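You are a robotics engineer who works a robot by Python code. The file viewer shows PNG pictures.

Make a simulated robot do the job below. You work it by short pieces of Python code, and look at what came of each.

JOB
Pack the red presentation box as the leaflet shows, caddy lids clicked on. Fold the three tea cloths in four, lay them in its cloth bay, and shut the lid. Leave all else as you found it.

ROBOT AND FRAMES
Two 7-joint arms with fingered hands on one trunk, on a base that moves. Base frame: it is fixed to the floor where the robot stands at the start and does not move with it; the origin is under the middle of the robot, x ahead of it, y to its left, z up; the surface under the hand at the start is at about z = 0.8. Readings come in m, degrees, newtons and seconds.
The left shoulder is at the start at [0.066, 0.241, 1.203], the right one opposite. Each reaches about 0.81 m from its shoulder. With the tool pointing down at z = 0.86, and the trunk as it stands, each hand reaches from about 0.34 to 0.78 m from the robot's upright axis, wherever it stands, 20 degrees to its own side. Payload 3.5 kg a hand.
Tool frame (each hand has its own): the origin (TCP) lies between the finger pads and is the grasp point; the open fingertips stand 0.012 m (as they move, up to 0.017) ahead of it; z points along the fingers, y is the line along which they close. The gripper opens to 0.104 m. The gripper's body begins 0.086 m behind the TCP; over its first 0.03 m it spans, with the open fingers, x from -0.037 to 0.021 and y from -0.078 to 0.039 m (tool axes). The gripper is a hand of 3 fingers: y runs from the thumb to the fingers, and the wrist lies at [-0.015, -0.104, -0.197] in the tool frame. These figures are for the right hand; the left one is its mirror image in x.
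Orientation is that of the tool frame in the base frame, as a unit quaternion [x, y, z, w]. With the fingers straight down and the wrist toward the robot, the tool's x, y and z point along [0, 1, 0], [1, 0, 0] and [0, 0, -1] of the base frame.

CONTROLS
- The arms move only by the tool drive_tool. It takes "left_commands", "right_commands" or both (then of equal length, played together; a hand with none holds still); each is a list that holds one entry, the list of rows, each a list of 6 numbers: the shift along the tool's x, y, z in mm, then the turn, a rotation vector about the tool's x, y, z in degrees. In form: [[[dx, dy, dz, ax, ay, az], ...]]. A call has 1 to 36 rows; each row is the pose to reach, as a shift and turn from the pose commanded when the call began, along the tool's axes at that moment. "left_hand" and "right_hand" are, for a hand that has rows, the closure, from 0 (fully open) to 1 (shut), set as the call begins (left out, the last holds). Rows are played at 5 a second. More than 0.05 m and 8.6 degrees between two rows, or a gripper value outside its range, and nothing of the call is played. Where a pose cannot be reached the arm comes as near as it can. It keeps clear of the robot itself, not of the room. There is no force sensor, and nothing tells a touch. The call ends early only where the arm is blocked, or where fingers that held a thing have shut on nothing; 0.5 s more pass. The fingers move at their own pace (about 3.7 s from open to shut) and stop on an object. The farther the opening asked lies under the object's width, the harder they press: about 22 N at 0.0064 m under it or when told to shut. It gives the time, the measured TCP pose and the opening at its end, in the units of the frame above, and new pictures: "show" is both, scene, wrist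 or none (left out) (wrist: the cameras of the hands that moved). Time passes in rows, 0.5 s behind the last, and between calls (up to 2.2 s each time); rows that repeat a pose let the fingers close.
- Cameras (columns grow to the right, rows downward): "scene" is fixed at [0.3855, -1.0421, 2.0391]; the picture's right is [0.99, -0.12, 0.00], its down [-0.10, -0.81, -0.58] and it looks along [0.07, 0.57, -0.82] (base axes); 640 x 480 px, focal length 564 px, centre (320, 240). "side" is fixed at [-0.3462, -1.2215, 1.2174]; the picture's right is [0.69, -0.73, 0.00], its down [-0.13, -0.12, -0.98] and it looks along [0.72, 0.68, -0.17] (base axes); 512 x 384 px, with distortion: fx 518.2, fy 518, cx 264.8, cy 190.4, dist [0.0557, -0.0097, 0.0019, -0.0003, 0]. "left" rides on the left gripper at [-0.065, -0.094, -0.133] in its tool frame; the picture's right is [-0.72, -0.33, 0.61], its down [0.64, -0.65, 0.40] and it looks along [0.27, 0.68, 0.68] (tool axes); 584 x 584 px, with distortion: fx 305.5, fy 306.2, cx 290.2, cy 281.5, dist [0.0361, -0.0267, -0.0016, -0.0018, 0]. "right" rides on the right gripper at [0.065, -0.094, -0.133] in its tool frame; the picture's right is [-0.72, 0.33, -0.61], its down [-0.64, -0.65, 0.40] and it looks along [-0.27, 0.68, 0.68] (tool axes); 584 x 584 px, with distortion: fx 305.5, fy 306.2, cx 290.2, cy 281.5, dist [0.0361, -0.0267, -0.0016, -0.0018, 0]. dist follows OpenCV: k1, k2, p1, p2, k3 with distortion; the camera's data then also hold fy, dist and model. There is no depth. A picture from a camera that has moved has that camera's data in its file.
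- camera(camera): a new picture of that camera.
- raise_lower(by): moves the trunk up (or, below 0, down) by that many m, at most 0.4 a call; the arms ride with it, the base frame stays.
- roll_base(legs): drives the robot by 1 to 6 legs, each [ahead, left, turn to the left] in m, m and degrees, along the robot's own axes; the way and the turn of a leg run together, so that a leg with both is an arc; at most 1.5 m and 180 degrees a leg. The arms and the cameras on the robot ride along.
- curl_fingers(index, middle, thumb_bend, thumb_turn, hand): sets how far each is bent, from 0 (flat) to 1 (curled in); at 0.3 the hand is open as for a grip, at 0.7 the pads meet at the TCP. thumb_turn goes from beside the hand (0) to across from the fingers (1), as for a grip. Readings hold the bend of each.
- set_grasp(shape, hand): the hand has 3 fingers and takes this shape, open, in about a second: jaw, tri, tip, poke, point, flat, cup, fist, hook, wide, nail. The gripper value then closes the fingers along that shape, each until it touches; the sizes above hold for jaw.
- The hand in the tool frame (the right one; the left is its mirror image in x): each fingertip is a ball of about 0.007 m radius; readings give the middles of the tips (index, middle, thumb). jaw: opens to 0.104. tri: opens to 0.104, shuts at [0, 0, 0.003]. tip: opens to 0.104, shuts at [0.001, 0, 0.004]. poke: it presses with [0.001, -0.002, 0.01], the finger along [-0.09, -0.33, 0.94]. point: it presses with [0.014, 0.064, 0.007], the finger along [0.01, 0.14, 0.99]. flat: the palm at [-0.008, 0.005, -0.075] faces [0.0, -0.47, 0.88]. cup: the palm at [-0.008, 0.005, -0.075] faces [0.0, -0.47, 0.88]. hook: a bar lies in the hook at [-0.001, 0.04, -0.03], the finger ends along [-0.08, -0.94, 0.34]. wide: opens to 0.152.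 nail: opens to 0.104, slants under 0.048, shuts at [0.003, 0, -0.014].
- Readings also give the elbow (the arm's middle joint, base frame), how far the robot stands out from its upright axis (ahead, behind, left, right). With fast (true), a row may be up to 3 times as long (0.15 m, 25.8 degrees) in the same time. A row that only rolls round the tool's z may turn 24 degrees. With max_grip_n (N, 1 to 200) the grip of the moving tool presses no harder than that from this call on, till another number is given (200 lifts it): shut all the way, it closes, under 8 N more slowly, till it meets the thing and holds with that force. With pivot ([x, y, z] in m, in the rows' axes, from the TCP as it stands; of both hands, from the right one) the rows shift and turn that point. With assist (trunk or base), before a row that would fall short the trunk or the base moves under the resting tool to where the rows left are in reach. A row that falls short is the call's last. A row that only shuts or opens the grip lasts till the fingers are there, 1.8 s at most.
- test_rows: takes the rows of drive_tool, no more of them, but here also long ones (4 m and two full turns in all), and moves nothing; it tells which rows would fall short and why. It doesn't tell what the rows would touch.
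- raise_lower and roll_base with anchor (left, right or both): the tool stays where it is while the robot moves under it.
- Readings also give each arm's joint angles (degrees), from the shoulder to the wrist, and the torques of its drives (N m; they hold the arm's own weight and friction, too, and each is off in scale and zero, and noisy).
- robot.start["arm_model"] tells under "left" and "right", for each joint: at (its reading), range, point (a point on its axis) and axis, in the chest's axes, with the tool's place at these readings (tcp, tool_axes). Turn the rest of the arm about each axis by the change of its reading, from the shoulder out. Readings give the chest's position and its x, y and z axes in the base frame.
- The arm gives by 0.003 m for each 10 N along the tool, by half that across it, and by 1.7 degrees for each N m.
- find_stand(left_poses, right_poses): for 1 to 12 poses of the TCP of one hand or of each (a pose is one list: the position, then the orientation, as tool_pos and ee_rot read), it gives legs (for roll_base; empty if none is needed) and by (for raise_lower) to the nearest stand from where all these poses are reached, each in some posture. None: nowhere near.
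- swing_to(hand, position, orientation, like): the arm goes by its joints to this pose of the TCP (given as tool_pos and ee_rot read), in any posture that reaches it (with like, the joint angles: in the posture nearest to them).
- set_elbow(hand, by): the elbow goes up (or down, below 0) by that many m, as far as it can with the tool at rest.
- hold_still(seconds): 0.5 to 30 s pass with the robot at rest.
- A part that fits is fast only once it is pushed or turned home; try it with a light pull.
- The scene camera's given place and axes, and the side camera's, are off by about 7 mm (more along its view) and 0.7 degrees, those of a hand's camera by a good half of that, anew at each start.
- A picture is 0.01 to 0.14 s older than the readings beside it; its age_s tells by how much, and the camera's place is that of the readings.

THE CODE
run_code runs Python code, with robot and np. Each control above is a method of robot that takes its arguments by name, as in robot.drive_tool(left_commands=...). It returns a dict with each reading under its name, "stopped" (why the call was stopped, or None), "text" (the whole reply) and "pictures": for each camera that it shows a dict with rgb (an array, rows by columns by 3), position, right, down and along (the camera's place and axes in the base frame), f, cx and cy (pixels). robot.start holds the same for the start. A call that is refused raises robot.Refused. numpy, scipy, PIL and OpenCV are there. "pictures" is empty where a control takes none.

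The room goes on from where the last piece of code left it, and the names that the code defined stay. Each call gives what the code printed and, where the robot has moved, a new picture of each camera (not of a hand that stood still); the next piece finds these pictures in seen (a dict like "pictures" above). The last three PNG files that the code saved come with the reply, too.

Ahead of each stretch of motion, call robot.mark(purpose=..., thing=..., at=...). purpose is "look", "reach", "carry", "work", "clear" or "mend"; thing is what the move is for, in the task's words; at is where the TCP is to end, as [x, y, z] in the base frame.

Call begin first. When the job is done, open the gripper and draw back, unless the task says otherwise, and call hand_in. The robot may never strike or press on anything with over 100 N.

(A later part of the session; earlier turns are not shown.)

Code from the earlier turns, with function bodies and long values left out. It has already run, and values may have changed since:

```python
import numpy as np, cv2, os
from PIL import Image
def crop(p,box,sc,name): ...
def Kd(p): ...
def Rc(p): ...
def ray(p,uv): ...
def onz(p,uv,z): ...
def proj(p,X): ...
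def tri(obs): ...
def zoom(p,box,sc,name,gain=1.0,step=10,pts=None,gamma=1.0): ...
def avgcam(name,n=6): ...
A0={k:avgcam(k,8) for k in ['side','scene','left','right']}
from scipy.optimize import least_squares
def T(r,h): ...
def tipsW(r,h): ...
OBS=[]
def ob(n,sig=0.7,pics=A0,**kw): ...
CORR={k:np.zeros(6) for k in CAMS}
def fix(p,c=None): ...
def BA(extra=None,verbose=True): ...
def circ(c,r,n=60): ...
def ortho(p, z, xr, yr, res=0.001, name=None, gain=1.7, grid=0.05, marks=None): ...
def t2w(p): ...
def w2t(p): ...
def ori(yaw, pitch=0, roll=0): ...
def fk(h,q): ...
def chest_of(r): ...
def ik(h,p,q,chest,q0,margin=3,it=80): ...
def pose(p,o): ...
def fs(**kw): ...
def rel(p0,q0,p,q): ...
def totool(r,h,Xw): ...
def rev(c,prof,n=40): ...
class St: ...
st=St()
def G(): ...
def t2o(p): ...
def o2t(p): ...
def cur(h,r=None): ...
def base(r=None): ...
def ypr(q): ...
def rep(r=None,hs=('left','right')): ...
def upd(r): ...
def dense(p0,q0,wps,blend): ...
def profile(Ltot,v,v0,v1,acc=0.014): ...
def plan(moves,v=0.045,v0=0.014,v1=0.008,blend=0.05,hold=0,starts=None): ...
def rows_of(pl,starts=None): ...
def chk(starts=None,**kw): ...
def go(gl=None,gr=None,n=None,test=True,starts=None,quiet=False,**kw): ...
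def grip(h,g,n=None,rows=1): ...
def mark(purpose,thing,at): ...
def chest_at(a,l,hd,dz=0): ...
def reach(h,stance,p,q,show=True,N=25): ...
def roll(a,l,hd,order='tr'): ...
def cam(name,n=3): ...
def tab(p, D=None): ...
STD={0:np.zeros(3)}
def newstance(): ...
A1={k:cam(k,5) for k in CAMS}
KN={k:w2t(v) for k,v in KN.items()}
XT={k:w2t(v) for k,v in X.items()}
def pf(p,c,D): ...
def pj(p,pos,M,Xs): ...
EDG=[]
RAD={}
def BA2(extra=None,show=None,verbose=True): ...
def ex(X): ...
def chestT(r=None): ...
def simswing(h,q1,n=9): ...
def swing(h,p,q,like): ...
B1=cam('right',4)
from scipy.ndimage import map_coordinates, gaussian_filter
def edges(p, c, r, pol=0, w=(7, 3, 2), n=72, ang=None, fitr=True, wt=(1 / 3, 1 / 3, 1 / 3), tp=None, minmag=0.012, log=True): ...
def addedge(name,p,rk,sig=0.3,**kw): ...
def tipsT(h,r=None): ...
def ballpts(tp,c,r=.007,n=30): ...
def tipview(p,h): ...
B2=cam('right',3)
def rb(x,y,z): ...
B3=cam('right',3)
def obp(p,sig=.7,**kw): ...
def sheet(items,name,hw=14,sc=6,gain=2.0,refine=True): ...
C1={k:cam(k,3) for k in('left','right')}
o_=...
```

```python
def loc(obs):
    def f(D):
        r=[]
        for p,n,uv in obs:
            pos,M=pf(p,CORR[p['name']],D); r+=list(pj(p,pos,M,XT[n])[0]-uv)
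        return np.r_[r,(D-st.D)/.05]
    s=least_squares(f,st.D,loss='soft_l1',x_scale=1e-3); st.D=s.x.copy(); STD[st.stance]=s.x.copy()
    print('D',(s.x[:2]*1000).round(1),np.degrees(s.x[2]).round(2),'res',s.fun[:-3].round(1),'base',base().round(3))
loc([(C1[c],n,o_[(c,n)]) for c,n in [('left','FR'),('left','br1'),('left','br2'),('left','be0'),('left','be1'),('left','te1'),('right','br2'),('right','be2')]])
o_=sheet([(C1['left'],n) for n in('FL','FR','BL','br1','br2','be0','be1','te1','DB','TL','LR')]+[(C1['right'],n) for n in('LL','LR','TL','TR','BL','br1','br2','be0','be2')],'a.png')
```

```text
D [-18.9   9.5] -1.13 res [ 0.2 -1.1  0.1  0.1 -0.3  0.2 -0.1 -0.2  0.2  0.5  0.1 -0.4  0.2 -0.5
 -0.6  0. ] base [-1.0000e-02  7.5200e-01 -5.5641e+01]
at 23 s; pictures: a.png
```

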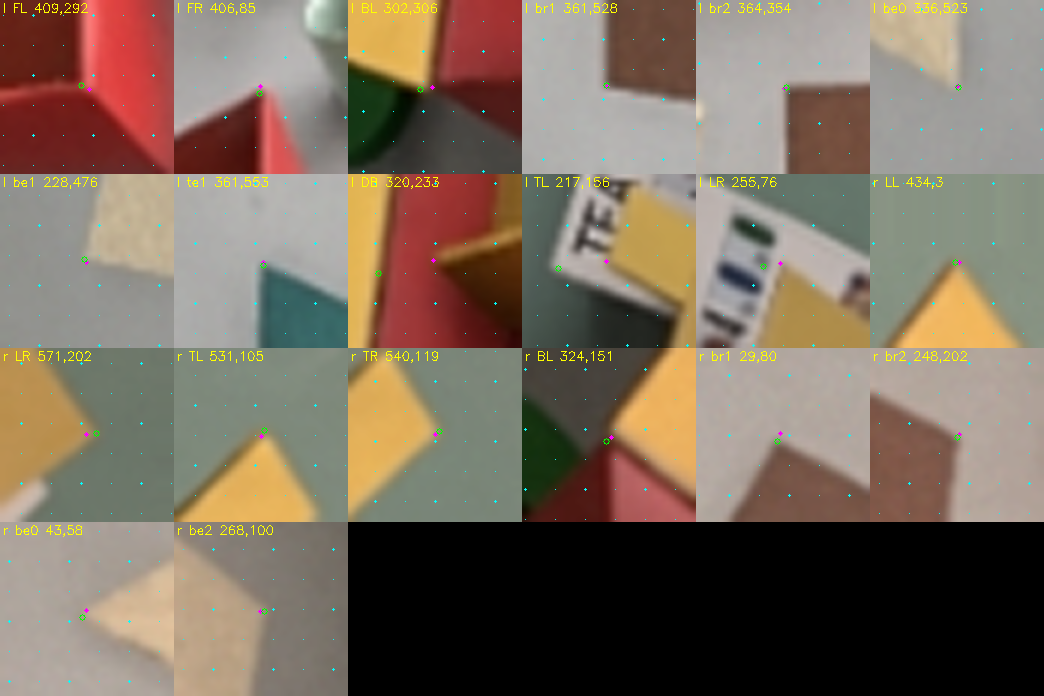

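```python
for c,ns in [('left',('FR','br1','br2','be0','be1','te1')),('right',('LL','LR','TL','TR','br1','br2','be0','be2'))]:
    for n in ns: obp(C1[c],.7,**{n:o_[(c,n)]})
obp(C1['left'],.8,FL=(409.3,292),BL=(302,306),TL=(217,156),LR=(255.3,76))
BA2(ex,show=['plid','knob','cup4','blid','hP','FL','BRb'])
k=XT['plid']; o=ori(-12)
W=[((k[0]-.07,k[1]-.03,.99),ori(-18)),((k[0],k[1],.885),o)]
chk(left=W+[((k[0],k[1],.8245),o)],blend=.08)
mark('reach','teapot lid',(k[0],k[1],.8245))
r=go(left=W,blend=.08,gl=.6)
C2=cam('left',4); print(r['left_fingertips'])
zoom(C2,(230,240,430,440),5,'a.png',2.2,step=10,pts=proj(tab(C2),np.vstack([circ(XT['plid'],.0288),circ(XT['knob'],.0075,20)])))
```

```text
res rt right 0 [ 0.4 -4.8]
  res knob left 1 [0.3 0.9]
scene [-2.6 -0.6 -2.5] [ 0.18 -0.52 -0.01]
side [ 1.3  4.5 -1.5] [-0.24  0.28 -0.08]
left [-0.8  2.  -5.6] [-0.02  0.07 -0.42]
right [-2.6  4.2 -6.3] [0.22 0.05 0.41]
D [-19.4   9.1] -1.1 {'clid': np.float64(0.0295), 'plid': np.float64(0.0288), 'potin': np.float64(0.0241)}
plid [0.8346 0.7326 0.8099]
knob [0.8346 0.7325 0.8246]
cup4 [0.8244 0.6138 0.8421]
blid [0.6966 0.6112 0.8133]
hP [ 0.5322 -0.1703  0.8236]
FL [0.3842 0.1881 0.8864]
BRb [ 0.6037 -0.3268  0.8003]
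rows 21 every row is in reach
left fingertips at the last pose, as now bent (base frame): [[1.033, 0.45, 0.821], [1.042, 0.464, 0.82], [0.932, 0.51, 0.822]]
t 26.9 stopped None base [-1.0000e-02  7.5200e-01 -5.5674e+01] chest z 1.2071
  left [0.8344 0.7319 0.8846] [-12.1  -0.1  -0.1] gap 0.0409 q [81.6, 76.4, -95.7, 62.2, 70.4, -39.3, 44.3] elb [0.52 0.92 1.18]
[[-0.0061, 0.0269, 0.004], [0.0113, 0.0284, 0.0043], [-0.0004, -0.0289, 0.0026]]
at 27 s; pictures: scene, left, side, a.png
```

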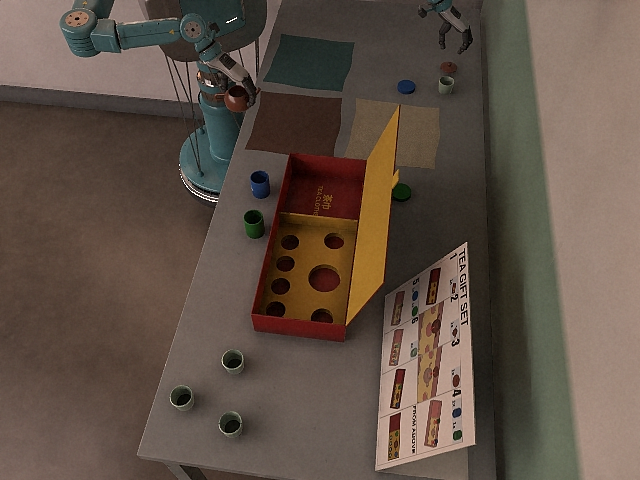

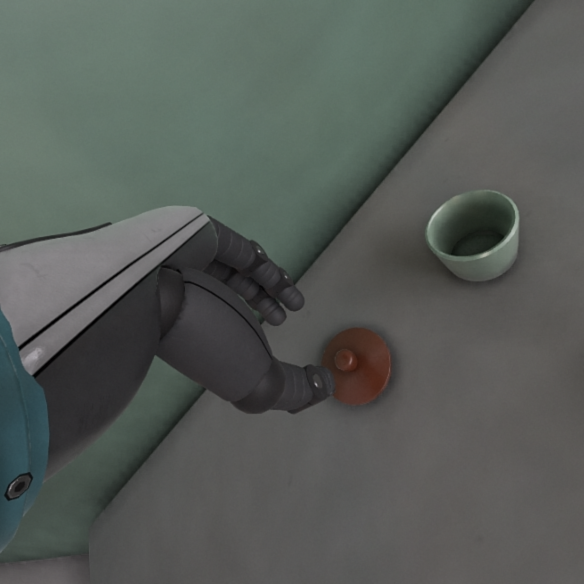

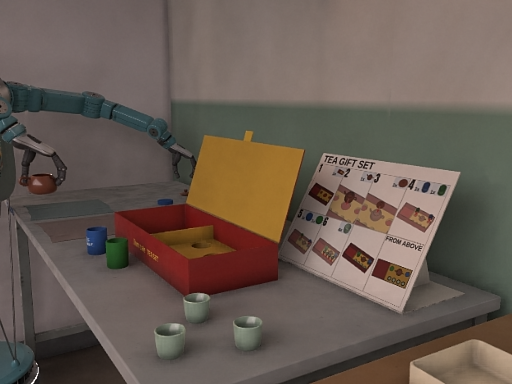

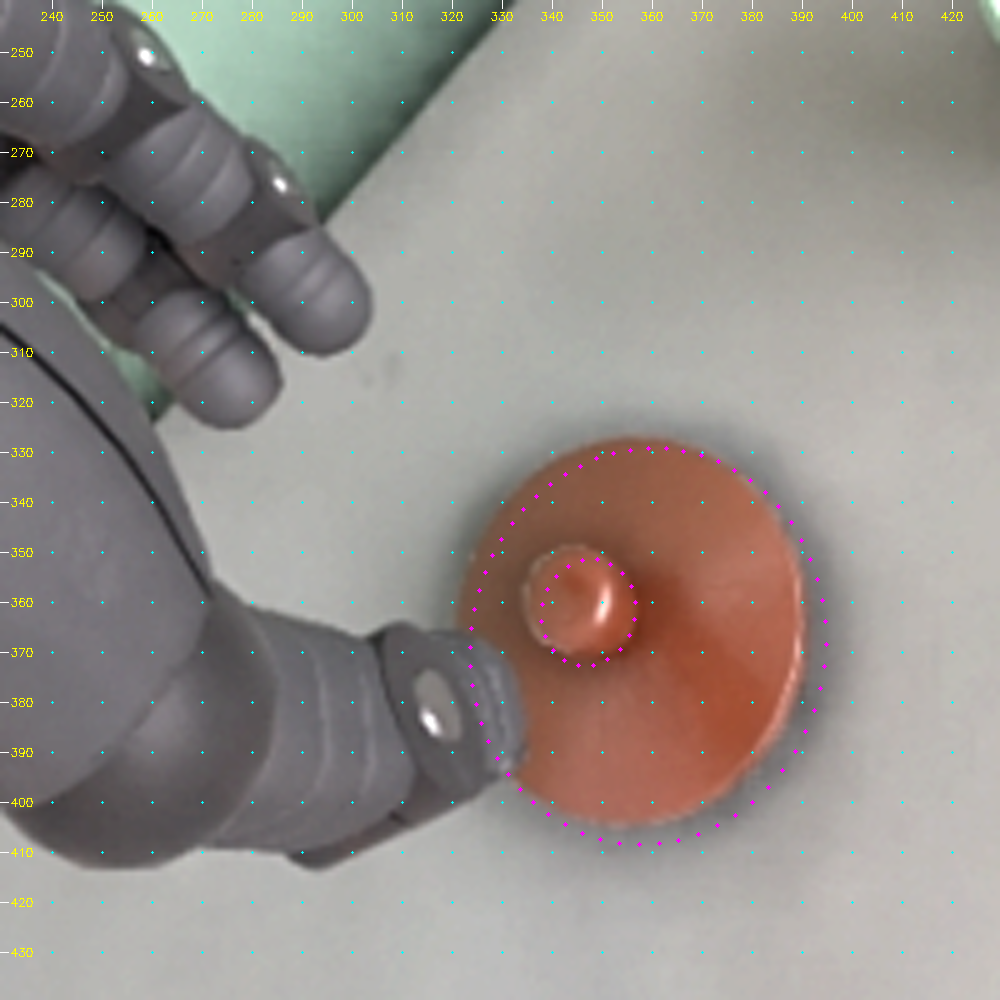

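```python
def tipobs(p,h,uvs,sig=.8):
    q=dict(p); q['stance']=0; tt=tipsW(p['r'],h)
    for i,uv in uvs.items():
        n='tip%d'%len(KN); KN[n]=w2t(tt[i]); OBS.append((n,q,np.array(uv,float),sig))
print(proj(tab(C2),tipsT('left')))
tipobs(C2,'left',{0:(293.7,300.5),1:(275.7,315.3)})
E=addedge('plid',C2,'plid',pol=1,wt=(-3,3,0),w=(6,3,2))
OBS[:]=[o for o in OBS if not(o[0]=='knob' and o[1] is A1['left'])]
obp(C2,.8,knob=(344.5,359.3))
E2=addedge('cup4',C2,'cup',pol=-1,w=(5,3,2),ang=(170,330))
BA2(ex,show=['plid','knob','cup4','blid','hP','FL','BRb']); rep(hs=['left'])
zoom(C2,(260,170,540,420),4,'a.png',2.2,step=10,pts=np.vstack([E,E2,proj(tab(C2),np.vstack([circ(XT['knob'],.0075,20),circ(XT['cup4'],.025,20),tipsT('left')]))]))
```

```text
[[294.5462228  301.02827191]
 [274.95046451 315.90194385]
 [320.73819244 381.97599026]]
plid left 2 [0.8379 0.733  0.8099] 0.0288 65
cup4 left 2 [0.8271 0.6156 0.8421] 0.0248 70
  res rt right 0 [ 0.7 -5.4]
  res cup4 left 1 [-1.2  1.1]
  res cup4 right 1 [-0.2 -1.3]
scene [-3.1  0.2 -3.3] [ 0.22 -0.51 -0.  ]
side [ 1.2  4.3 -1.9] [-0.25  0.28 -0.06]
left [-0.3  2.3 -6.8] [ 0.01 -0.05 -0.38]
right [-2.7  4.3 -6.6] [0.23 0.05 0.41]
D [-18.4   9.3] -1.19 {'clid': np.float64(0.0295), 'cup': np.float64(0.0247), 'plid': np.float64(0.0289), 'potin': np.float64(0.0241)}
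plid [0.8353 0.734  0.8098]
knob [0.8353 0.7339 0.8239]
cup4 [0.8245 0.6162 0.8423]
blid [0.6969 0.6125 0.8133]
hP [ 0.5319 -0.1702  0.8236]
FL [0.3836 0.1884 0.8864]
BRb [ 0.6036 -0.3267  0.8001]
t 26.9 stopped None base [-1.2000e-02  7.5200e-01 -5.5584e+01] chest z 1.2071
  left [0.8323 0.7328 0.8846] [-12.   -0.1  -0.1] gap 0.0409 q [81.6, 76.4, -95.7, 62.2, 70.4, -39.3, 44.3] elb [0.52 0.92 1.18]
at 27 s; pictures: a.png
```

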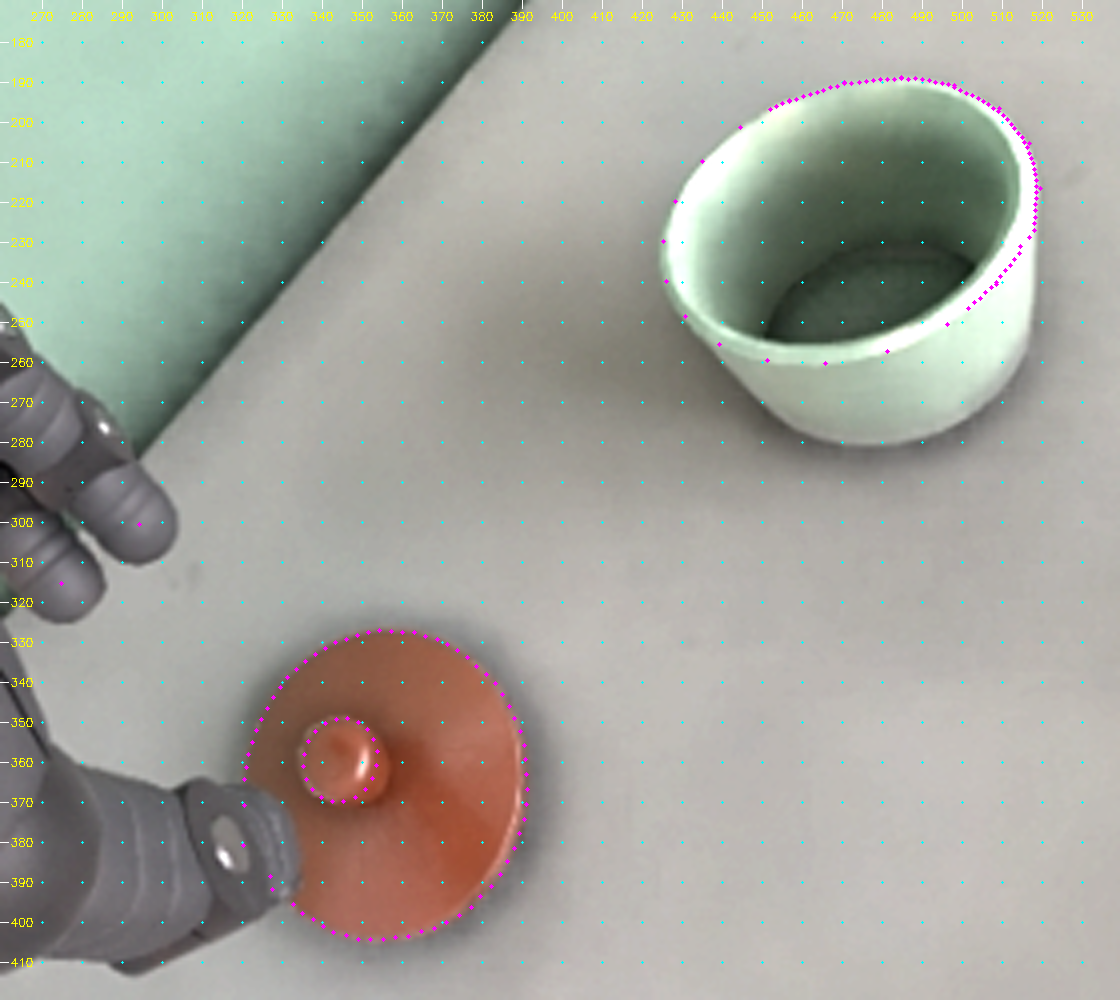

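```python
o=ori(-12); g=np.r_[XT['plid'][:2],.8255]-o.apply([.002,-.001,0])
mark('reach','teapot lid',g)
r=go(left=[(g+[0,0,.03],o),(g,o)],v=.025,v1=.005,blend=.015,gl=0.68)
r=grip('left',1.0,n=9)
C3=cam('left',3)
zoom(C3,(230,260,400,420),6,'a.png',2.2,step=10,pts=proj(tab(C3),np.vstack([circ(XT['plid'],.0288),circ(XT['knob'],.0075,20),tipsT('left')])))
```

```text
t 28.4 stopped None base [-1.2000e-02  7.5200e-01 -5.5584e+01] chest z 1.2071
  left [0.8358 0.7317 0.8257] [-12.   -0.1  -0.1] gap 0.0317 q [73.1, 69.7, -96.3, 52.1, 74.3, -30.5, 43.4] elb [0.52 0.89 1.15]
t 30.5 stopped None base [-1.2000e-02  7.5200e-01 -5.5584e+01] chest z 1.207
  left [0.8357 0.7314 0.8258] [-12.   -0.1  -0.1] gap 0.0086 q [73.1, 69.7, -96.3, 52.2, 74.2, -30.5, 43.5] elb [0.52 0.89 1.15]
  tips [[-0.0067, 0.0095, 0.0039], [0.0112, 0.0097, 0.0041], [0.0002, -0.0129, 0.0029]] [0.69, 0.68, 0.66, 1.0]
at 31 s; pictures: scene, left, side, a.png
```

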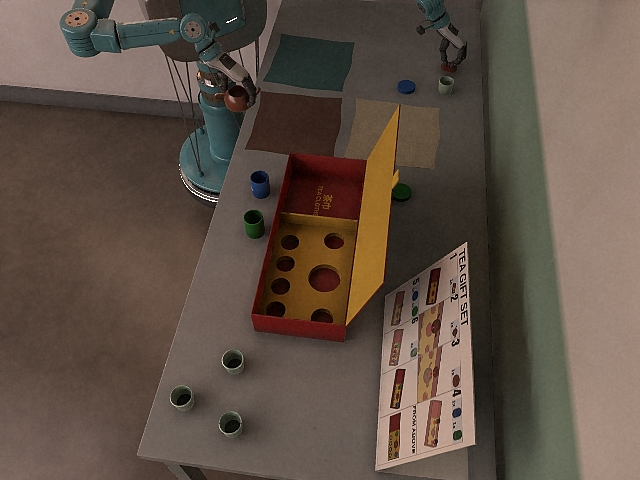

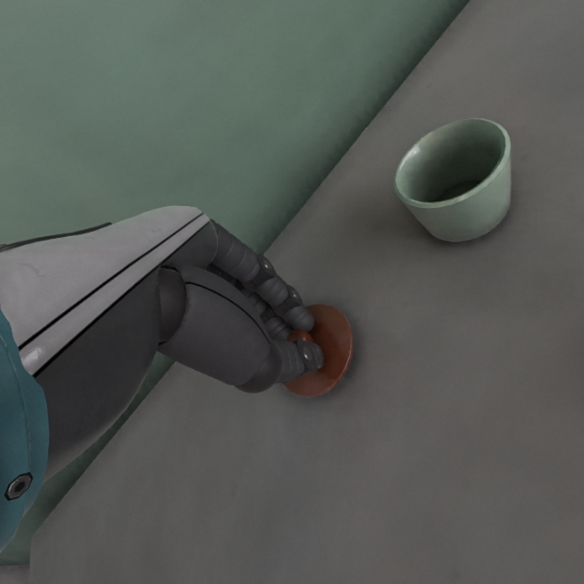

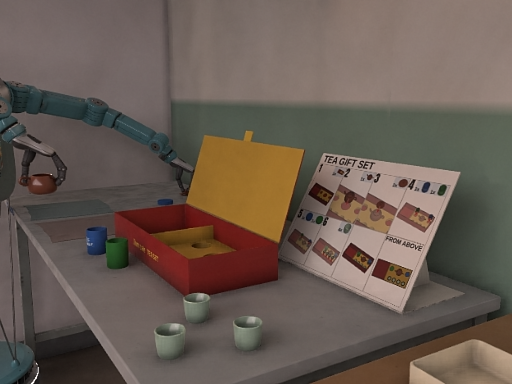

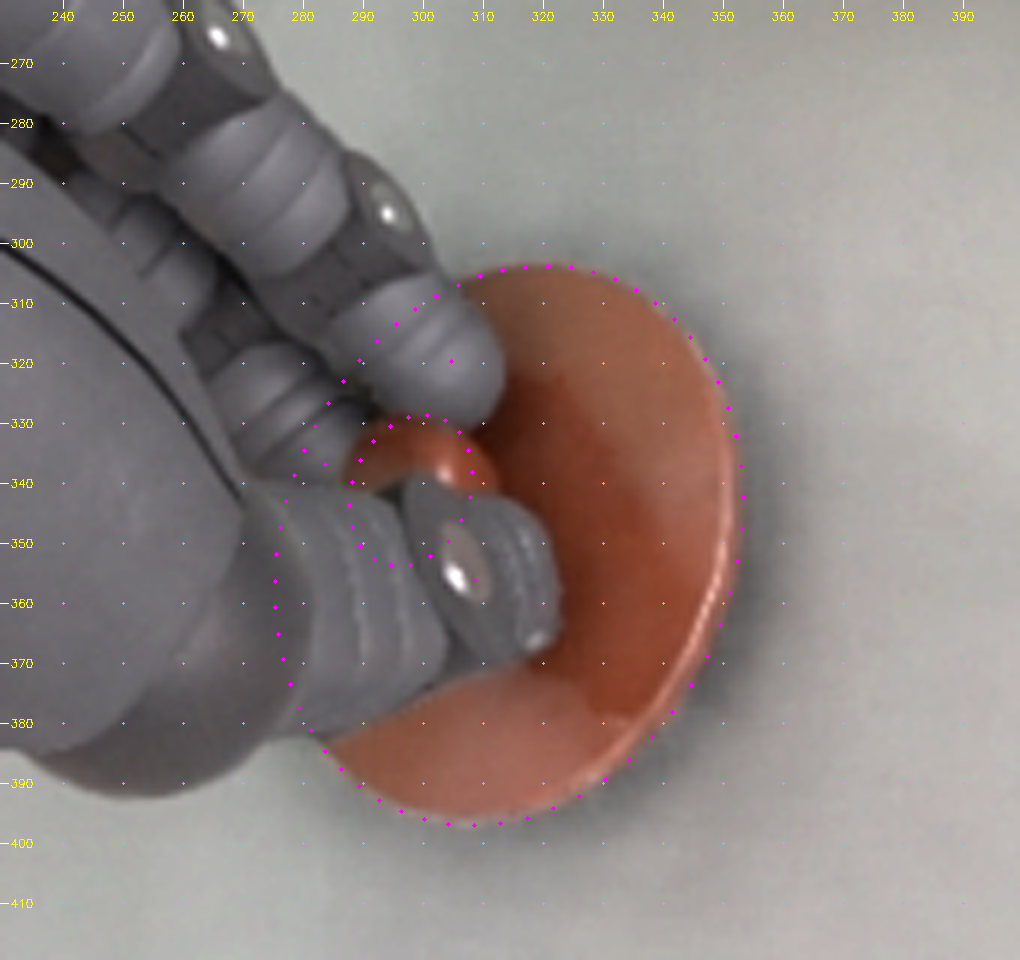

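```python
p,q=cur('left')
c,rr,E3=edges(C3,XT['plid'],RAD['plid'],pol=1,wt=(-3,3,0),w=(3,2),fitr=False,ang=(-170,30)); lidT=q.inv().apply(c-p); print('lid in tool',lidT,len(E3))
W=[(p+[0,0,.07],q),(rb(.50,.22,.97),ori(base()[2]-15))]
mark('carry','teapot lid',W[-1][0])
r=go(left=W,v0=.006,v=.045,blend=.05)
C4=cam('left',3)
Image.fromarray(np.hstack([zoom(C3,(250,280,380,420),4,None,2.2,pts=E3),zoom(C4,(250,280,380,420),4,None,2.2,pts=E3)])).save('a.png')
SB=(-.05,-.12,0)
reach('right',SB,(.532,-.17,.835),ori(49)); reach('left',SB,(.532,-.17,.87),ori(-25)); reach('left',SB,(.325,-.033,.855),ori(-65)); reach('left',SB,(.543,-.052,.86),ori(-45))
reach('right',SB,(.313,.106,.855),ori(65));reach('right',SB,(.542,-.284,.86),ori(22))
```

```text
lid in tool [ 0.00272781 -0.00099442  0.01595002] 59
t 34.1 stopped None base [-1.2000e-02  7.5200e-01 -5.5584e+01] chest z 1.2061
  left [0.4521 0.4631 0.9682] [-70.2  -0.3   0.2] gap 0.0057 q [93.5, 59.6, -93.0, 120.4, 55.6, -61.8, 54.9] elb [0.53 0.83 1.19]
right (0.532, -0.17, 0.835) [49.  0.  0.] margin 46 [ 77.  23. -90.  73.  72. -40.   4.] elbow [ 0.29 -0.45  1.1 ] n 22
left (0.532, -0.17, 0.87) [-25.   0.   0.] margin 30 [ 81.   7. -92.  71.  47. -55.  52.] elbow [0.31 0.13 1.12] n 22
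left (0.325, -0.033, 0.855) [-65.   0.   0.] margin 63 [ 64.  49. -84. 124.  53. -50.  13.] elbow [0.2  0.33 1.08] n 22
left (0.543, -0.052, 0.86) [-45.   0.   0.] margin 49 [ 80.  26. -91.  75.  72. -42.   9.] elbow [0.29 0.23 1.12] n 22
right (0.313, 0.106, 0.855) [65.  0.  0.] margin 12 [ 69. -11. -92.  81.  43. -58.  34.] elbow [ 0.27 -0.27  1.07] n 21
right (0.542, -0.284, 0.86) [22.  0.  0.] margin 61 [ 73.  38. -81.  87.  51. -50.  35.] elbow [ 0.25 -0.53  1.1 ] n 22
at 34 s; pictures: scene, left, side, a.png
```

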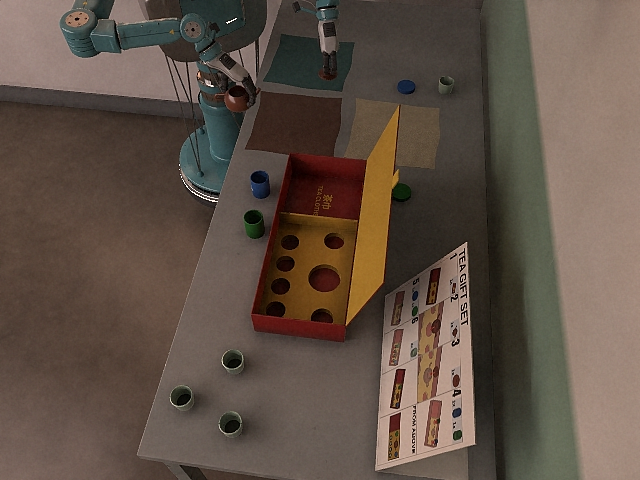

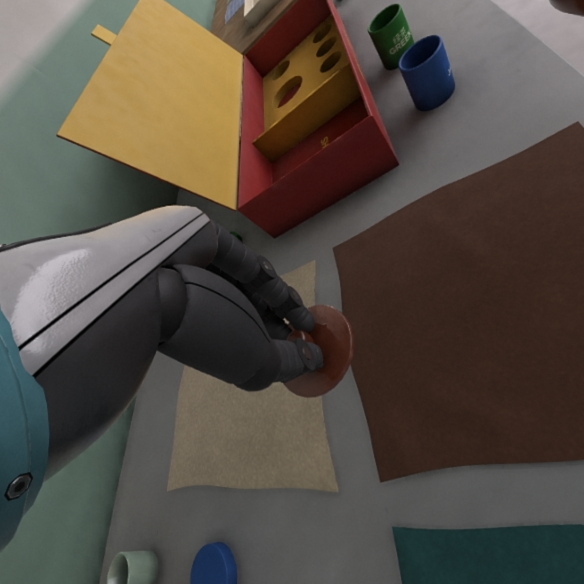

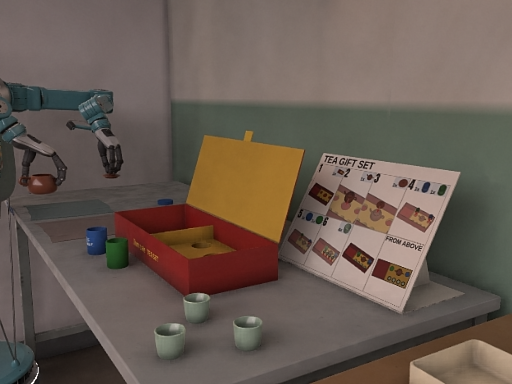

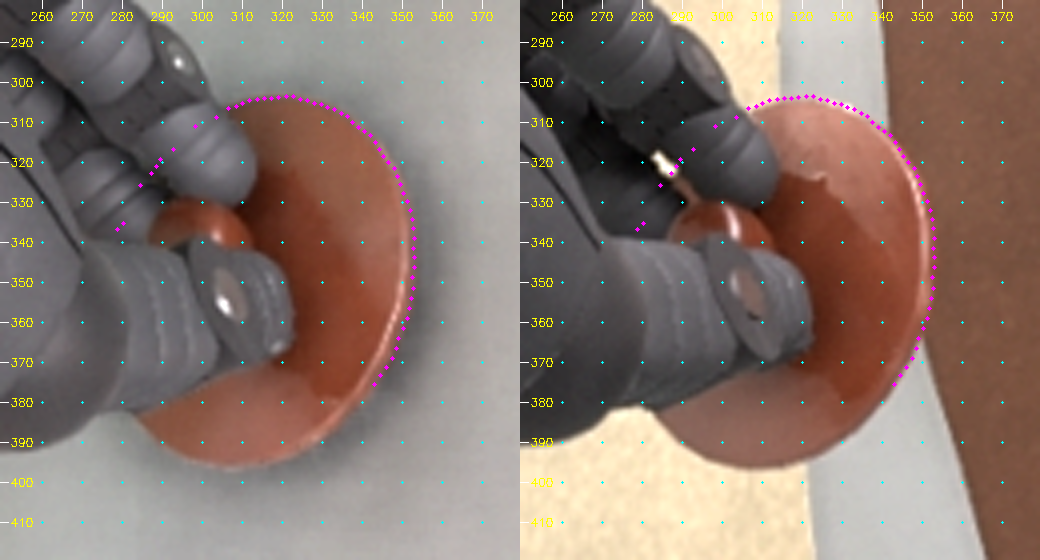

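```python
print(st.r['left_fingertips'],st.r['left_bend'])
r=robot.camera(camera='left'); print(r['text'][:600])
```

```text
[[-0.0067, 0.0095, 0.0039], [0.0112, 0.0097, 0.0041], [0.0002, -0.0129, 0.0029]] [0.69, 0.68, 0.67, 1.0]
taken
at 34 s; pictures: none, as the robot has not moved
```

```python
mark('carry','teapot',(.532,-.17,.835))
r=roll(-.055,-.13,0,order='arc'); newstance()
print(r['left_fingertips'],r['right_fingertips'])
D1={k:cam(k,3) for k in('left','right')}
```

```text
[[0.3878, -0.8326, 55.5841]]
t 39.3 stopped None base [-0.048 -0.127  2.816] chest z 1.206
  left [0.4396 0.11   0.9681] [-12.4  -0.2   0.1] gap 0.0061 q [93.4, 59.8, -93.0, 120.2, 55.9, -61.3, 54.2] elb [0.17 0.37 1.19]
  right [ 0.452  -0.1719  0.9707] [37.5 -0.1 -0.1] gap 0.0762 q [90.6, 36.8, -88.7, 112.1, 57.9, -62.3, 47.1] elb [ 0.29 -0.51  1.17]
[[-0.0067, 0.0095, 0.0039], [0.012, 0.009, 0.0031], [0.0002, -0.0129, 0.0029]] [[0.0065, 0.0391, 0.0038], [-0.011, 0.0403, 0.0036], [0.0003, -0.0456, 0.0044]]
at 39 s; pictures: scene, right, left, side
```

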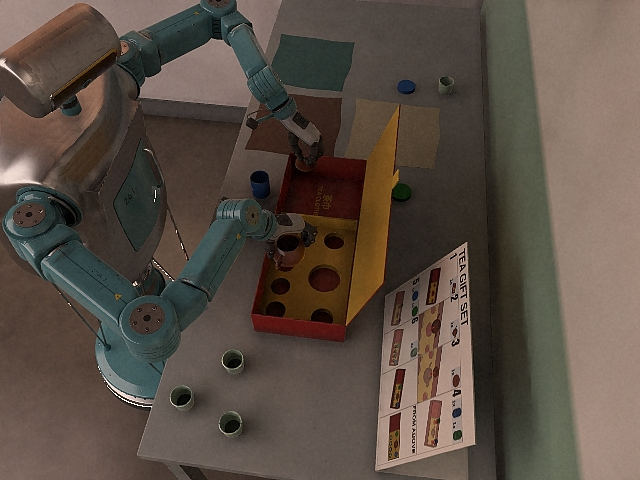

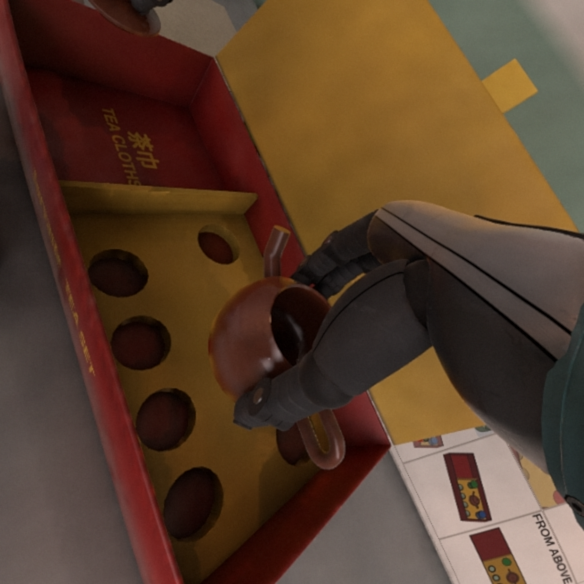

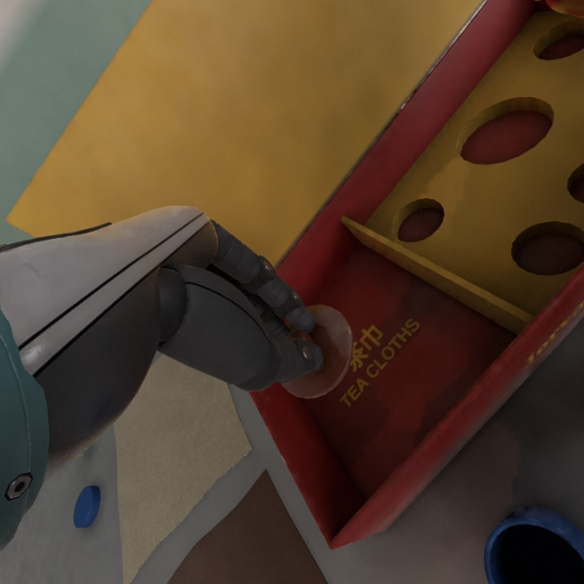

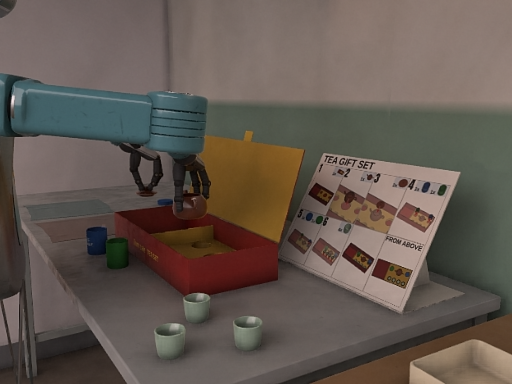

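```python
loc([(D1['right'],'TL',(515,58)),(D1['right'],'TR',(538,92)),(D1['right'],'BL',(215,57)),(D1['right'],'BR',(391,445)),(D1['right'],'DB',(258,194)),(D1['left'],'FL',(331,550)),(D1['left'],'LL',(5,220)),(D1['left'],'br2',(266,468))])
o_=sheet([(D1['left'],n) for n in('FL','LL','DB','br2')]+[(D1['right'],n) for n in('TL','TR','BL','BR','DB')],'a.png')
XT['h1']=np.array([XT['h2'][0],XT['h2'][1]+.068,XT['h2'][2]])
EE={}
for c,n,rk in [('right','h1','hc'),('right','h2','hc'),('right','h3','hc'),('right','h4','hc'),('right','hG','hC'),('left','hG','hC'),('left','hP','hP'),('left','h1','hc'),('left','hB','hC')]:
    cc,rr,E=edges(D1[c],XT[n],RAD[rk],pol=1,w=(3,2,2)); EE[c,n]=E; print(c,n,cc.round(4),round(rr,4),len(E),XT[n].round(4))
zoom(D1['right'],(70,210,270,550),3,'b.png',2.5,step=0,pts=np.vstack([v for k,v in EE.items() if k[0]=='right']))
zoom(D1['left'],(380,10,584,290),4,'c.png',2.5,step=0,pts=np.vstack([v for k,v in EE.items() if k[0]=='left']))
```

```text
D [-22.8  18. ] 0.07 res [ 0.5 -0.9  1.5 -2.2 -0.8  0.1  0.5  0.  -1.2  0.3 -0.2 -0.7 -0.6 -1.2
 -0.1  0.4] base [-0.044 -0.133  1.556]
right h1 [ 0.4274 -0.0753  0.8236] 0.0239 70 [ 0.4273 -0.0739  0.8236]
right h2 [ 0.4276 -0.1427  0.8236] 0.0239 71 [ 0.4273 -0.1419  0.8236]
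right h3 [ 0.428  -0.21    0.8236] 0.0238 68 [ 0.4272 -0.2096  0.8236]
right h4 [ 0.4283 -0.2775  0.8236] 0.024 70 [ 0.4275 -0.2772  0.8236]
right hG [ 0.542  -0.0538  0.8237] 0.0266 60 [ 0.5426 -0.0526  0.8237]
left hG [ 0.5429 -0.0506  0.8237] 0.0266 62 [ 0.5426 -0.0526  0.8237]
left hP [ 0.5336 -0.1678  0.8236] 0.0406 68 [ 0.5319 -0.1702  0.8236]
left h1 [ 0.428  -0.0716  0.8236] 0.024 58 [ 0.4273 -0.0739  0.8236]
left hB [ 0.5443 -0.2809  0.8236] 0.0268 45 [ 0.5423 -0.2837  0.8236]
at 39 s; pictures: a.png, b.png, c.png
```

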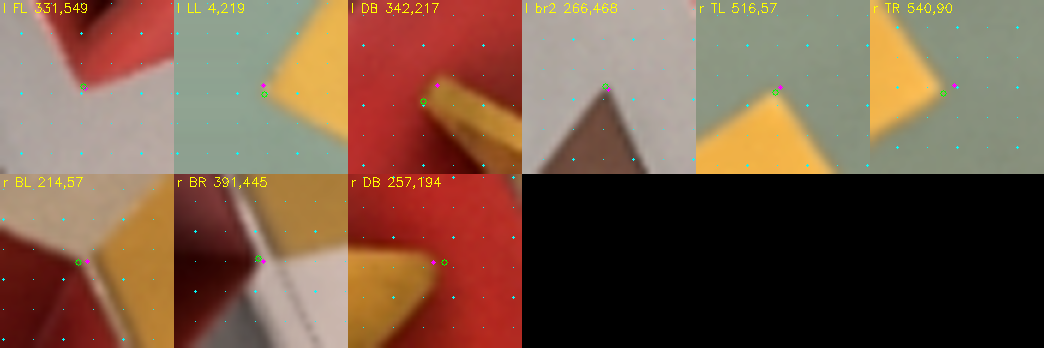

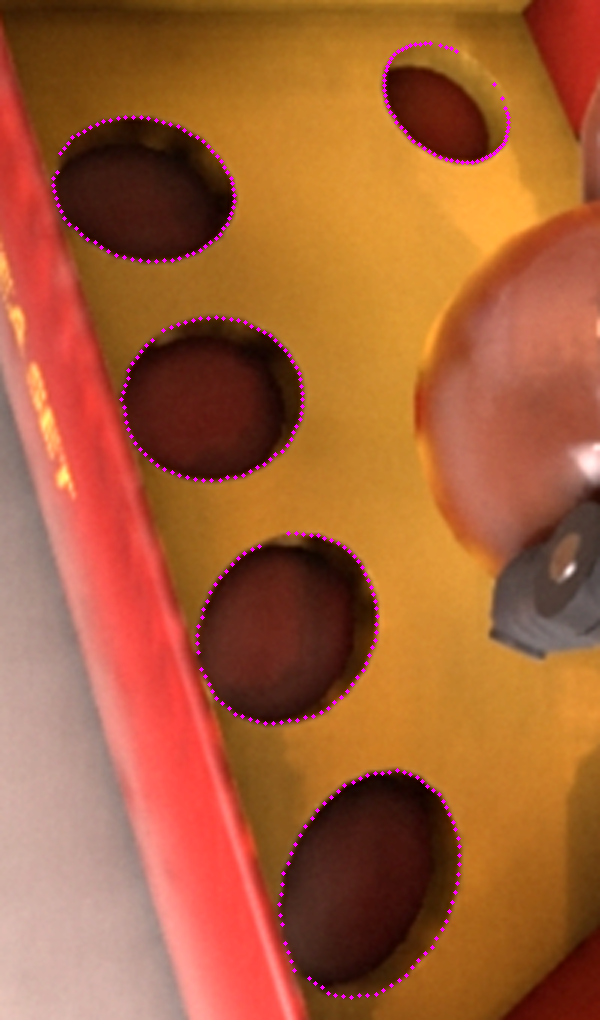

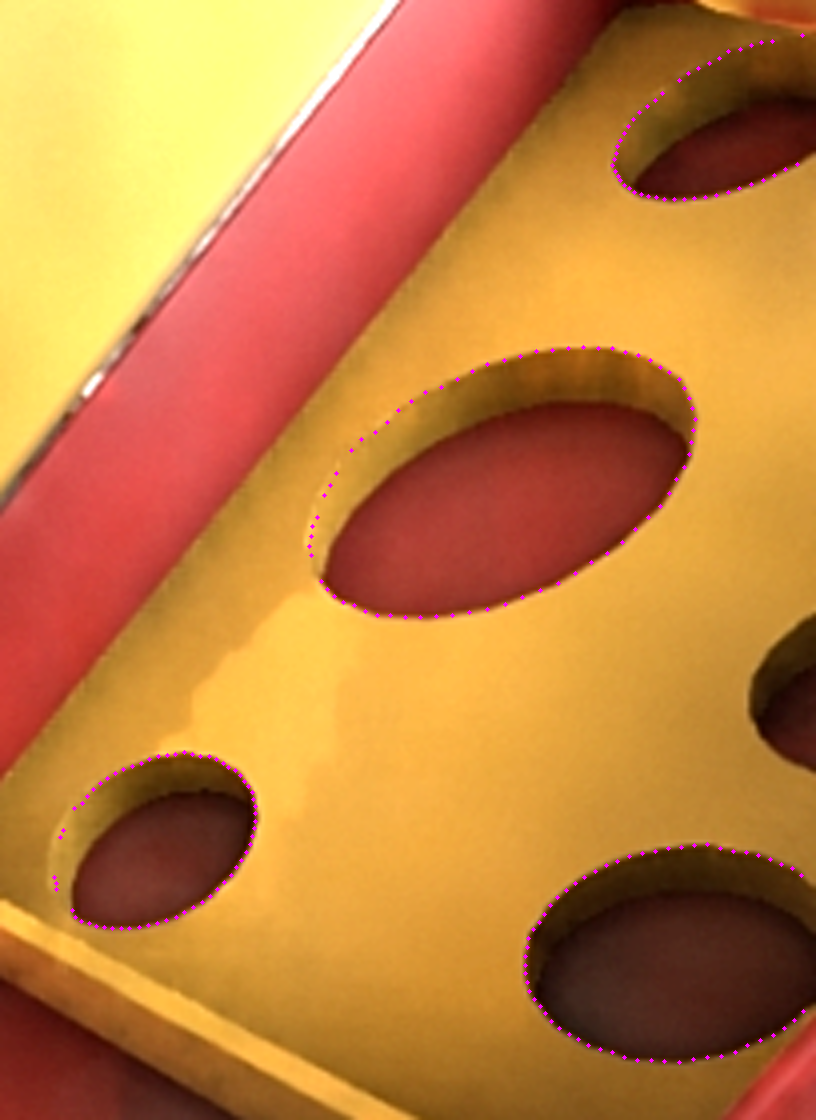

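```python
RAD.update(hc=.024,hC=.0267,hP=.0407)
for (c,n),E in EE.items(): EDG.append((n,D1[c],E,.3,{'hG':'hC','hB':'hC','hP':'hP'}.get(n,'hc')))
obp(D1['left'],.7,FL=(331,549.5),LL=(4.3,220.3),br2=(265.8,468))
obp(D1['right'],.7,TL=(515.5,57.8),TR=(537.7,90.3),BR=(390.5,444.7),BL=(213.7,57))
OBS[:]=[o for o in OBS if not(o[1] is A0['right'] and o[0] in('hG','hB','hP','h2','h3','h4'))]
for n,rk in [('h2','hc'),('h3','hc'),('h4','hc')]: addedge(n,A0['right'],rk,pol=1,w=(2,2))
for n,rk in [('hG','hC'),('hB','hC'),('hP','hP')]: addedge(n,A0['right'],rk,pol=1,w=(2,2),ang=(90,270),fitr=False)
ex0=ex
def ex(X): return ex0(X)+[(X['h1'][2]-X['hP'][2])/.0003]
BA2(ex,show=['h1','h2','h3','h4','hG','hB','hP','FL','FR','BL','BR','BRb','DB','gcad','bcad','br2']); rep()
```

```text
h2 right 0 [ 0.4278 -0.1421  0.8236] 0.0238 62
h3 right 0 [ 0.428  -0.2098  0.8236] 0.0237 72
h4 right 0 [ 0.4281 -0.2775  0.8236] 0.0237 72
hG right 0 [ 0.5434 -0.053   0.8237] 0.0267 72
hB right 0 [ 0.544  -0.2841  0.8236] 0.0267 68
hP right 0 [ 0.5339 -0.1707  0.8236] 0.0407 64
  res li left 0 [-1.9  1.2]
  res cup4 left 1 [-1.2  1.2]
  res tip7 left 0 [-1.5  0.6]
scene [-3.2 -0.3 -5.5] [ 0.17 -0.46 -0.09]
side [ 1.7  4.8 -2.8] [-0.23  0.29 -0.13]
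left [ 0.4  2.1 -7. ] [ 0.04 -0.1  -0.37]
right [-2.3  3.7 -6.5] [0.16 0.04 0.43]
D [-23.4  16.2] 0.25 {'clid': np.float64(0.0296), 'cup': np.float64(0.0247), 'hC': np.float64(0.027), 'hP': np.float64(0.041), 'hc': np.float64(0.0241), 'plid': np.float64(0.0289), 'potin': np.float64(0.0241)}
h1 [ 0.4288 -0.0729  0.8205]
h2 [ 0.4286 -0.1413  0.8207]
h3 [ 0.4288 -0.2094  0.8206]
h4 [ 0.4287 -0.2776  0.8208]
hG [ 0.5448 -0.0519  0.8209]
hB [ 0.5454 -0.2843  0.8208]
hP [ 0.5351 -0.1702  0.8207]
FL [0.384  0.1884 0.8861]
FR [ 0.3857 -0.3291  0.8864]
BL [0.6028 0.188  0.8859]
BR [ 0.6031 -0.3283  0.8855]
BRb [ 0.6047 -0.3274  0.8   ]
DB [ 0.5989 -0.007   0.8596]
gcad [ 0.3253 -0.0365  0.8642]
bcad [0.3126 0.1028 0.8641]
br2 [0.5003 0.267  0.801 ]
t 39.3 stopped None base [-0.044 -0.131  1.376] chest z 1.206
  left [0.4487 0.0934 0.9681] [-13.9  -0.2   0.1] gap 0.0061 q [93.4, 59.8, -93.0, 120.2, 55.9, -61.3, 54.2] elb [0.18 0.36 1.19]
  right [ 0.4541 -0.1886  0.9707] [36.  -0.1 -0.1] gap 0.0762 q [90.6, 36.8, -88.7, 112.1, 57.9, -62.3, 47.1] elb [ 0.29 -0.53  1.17]
at 39 s; pictures: none, as the robot has not moved
```

```python
o=ori(49.4); potT=np.array([-.0004,-.0035,0]); g=np.r_[XT['hP'][:2],.8345]-o.apply(potT)
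mark('carry','teapot',g)
r=go(right=[(g+[-.005,0,.10],o),(g+[0,0,.03],o)],v=.035,blend=.04)
D2={k:cam(k,3) for k in('left','right')}
p,q=cur('right'); c0=p+q.apply([-.0004,-.0038,-.0192])
c,rr,E=edges(D2['right'],c0,RAD['potin'],pol=1,ang=(60,260),fitr=False,w=(4,2)); print('pot mouth',c.round(4),'tool',q.inv().apply(c-p).round(4),len(E))
ch,rr,E2=edges(D2['right'],XT['hP'],RAD['hP'],pol=1,ang=(120,230),fitr=False,w=(4,2)); print('hole',ch.round(4),len(E2))
for n in('h1','h2','hG'): print(n,edges(D2['right'],XT[n],RAD['hc' if n!='hG' else 'hC'],pol=1,w=(4,2),fitr=False)[0].round(4),XT[n].round(4))
cl,rr,E3=edges(D2['left'],c,RAD['potin'],pol=1,w=(5,3,2),fitr=False); print('pot from left',cl.round(4),len(E3))
zoom(D2['right'],(120,180,400,490),3,'a.png',2.5,step=0,pts=np.vstack([E,proj(tab(D2['right']),np.vstack([circ(XT['hP'],.041),c+[0,.064,-.001]]))]))
zoom(D2['left'],(400,0,584,220),5,'b.png',2.5,step=0,pts=np.vstack([E3,proj(tab(D2['left']),np.vstack([circ(XT['hP'],.041),c+[0,.064,-.001]]))]))
```

```text
t 41.0 stopped None base [-0.044 -0.131  1.376] chest z 1.2059
  right [ 0.537  -0.1668  0.8641] [49.4  0.1  0.3] gap 0.0762 q [80.9, 23.9, -91.3, 76.5, 72.1, -42.0, 8.5] elb [ 0.3  -0.46  1.12]
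pot mouth [ 0.5357 -0.1704  0.8833] tool [-0.0012 -0.0035 -0.0192] 58
hole [ 0.5346 -0.1706  0.8207] 71
h1 [ 0.4287 -0.0733  0.8205] [ 0.4288 -0.0729  0.8205]
h2 [ 0.4287 -0.1416  0.8207] [ 0.4286 -0.1413  0.8207]
hG [ 0.5445 -0.0524  0.8209] [ 0.5448 -0.0519  0.8209]
pot from left [ 0.5362 -0.1684  0.8833] 66
at 41 s; pictures: scene, right, side, a.png, b.png
```

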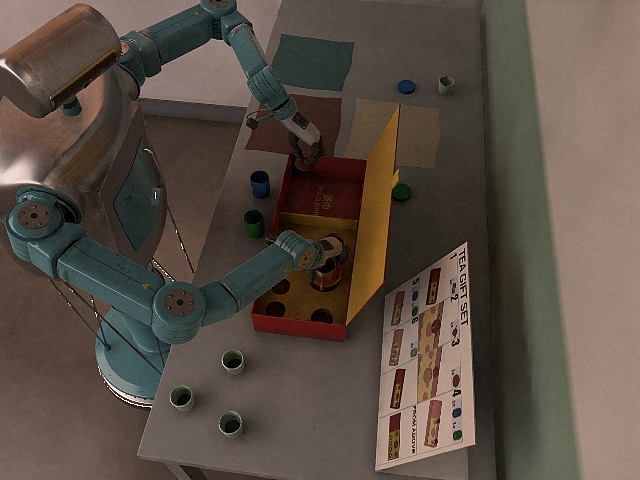

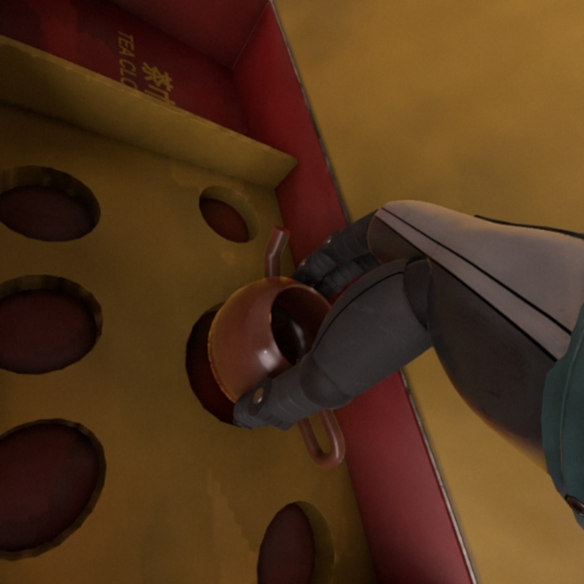

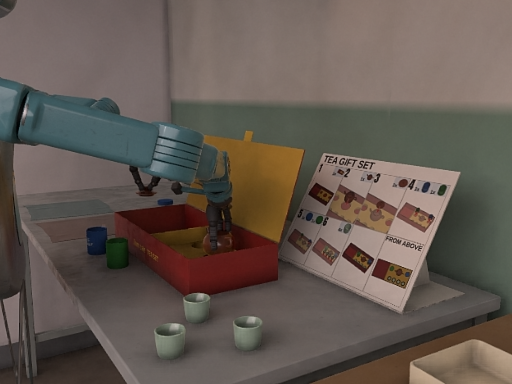

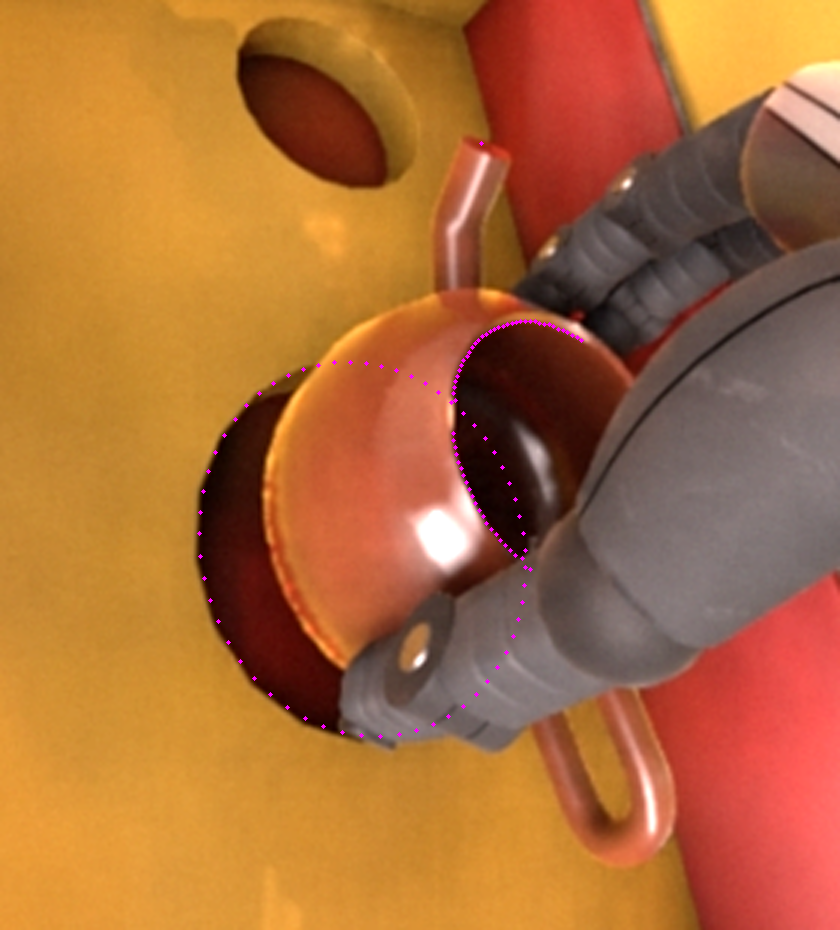

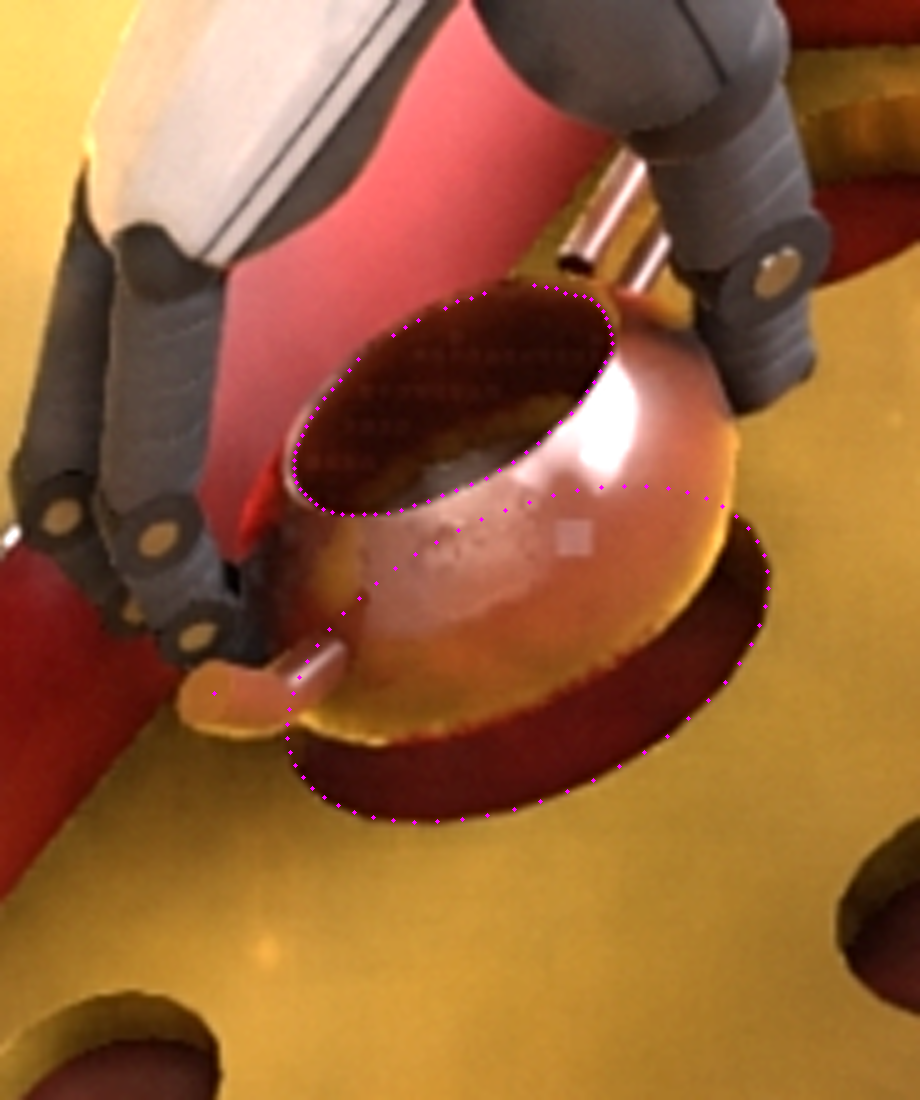

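```python
p,q=cur('right'); g=np.array([p[0]-.0014,p[1]-.0004,.834])
tq0=np.array(st.r['right_joint torques'])
mark('carry','teapot',g)
r=go(right=[(g+[0,0,.02],ori(49.4)),(g,ori(49.4))],v=.01,v0=.007,v1=.003,blend=.005)
print(tq0,r['right_joint torques'],r['right_fingertips'])
D3={k:cam(k,3) for k in('left','right')}
p,q=cur('right'); c0=p+q.apply([-.0012,-.0035,-.0192])
c,rr,E=edges(D3['right'],c0,RAD['potin'],pol=1,ang=(60,260),fitr=False,w=(4,2)); print('pot mouth',c.round(4),'tool',q.inv().apply(c-p).round(4),len(E))
zoom(D3['left'],(400,0,584,220),5,'b.png',2.5,step=0,pts=proj(tab(D3['left']),np.vstack([circ(XT['hP'],.041),circ(c,.0241)])))
```

```text
t 42.3 stopped None base [-0.044 -0.131  1.376] chest z 1.2059
  right [ 0.5354 -0.1674  0.8352] [49.4 -0.2 -0.1] gap 0.0752 q [77.9, 22.7, -91.9, 73.7, 70.4, -39.6, 7.6] elb [ 0.3  -0.46  1.11]
[13.46 -1.    6.6   0.06  0.04  0.59 -0.08] [12.62, -0.72, 6.11, -0.12, 0.12, 0.54, -0.14] [[0.0065, 0.0391, 0.0038], [-0.011, 0.0403, 0.0036], [0.0003, -0.0471, 0.0041]]
pot mouth [ 0.5346 -0.1709  0.8544] tool [-0.0017 -0.0032 -0.0192] 63
at 42 s; pictures: scene, right, side, b.png
```

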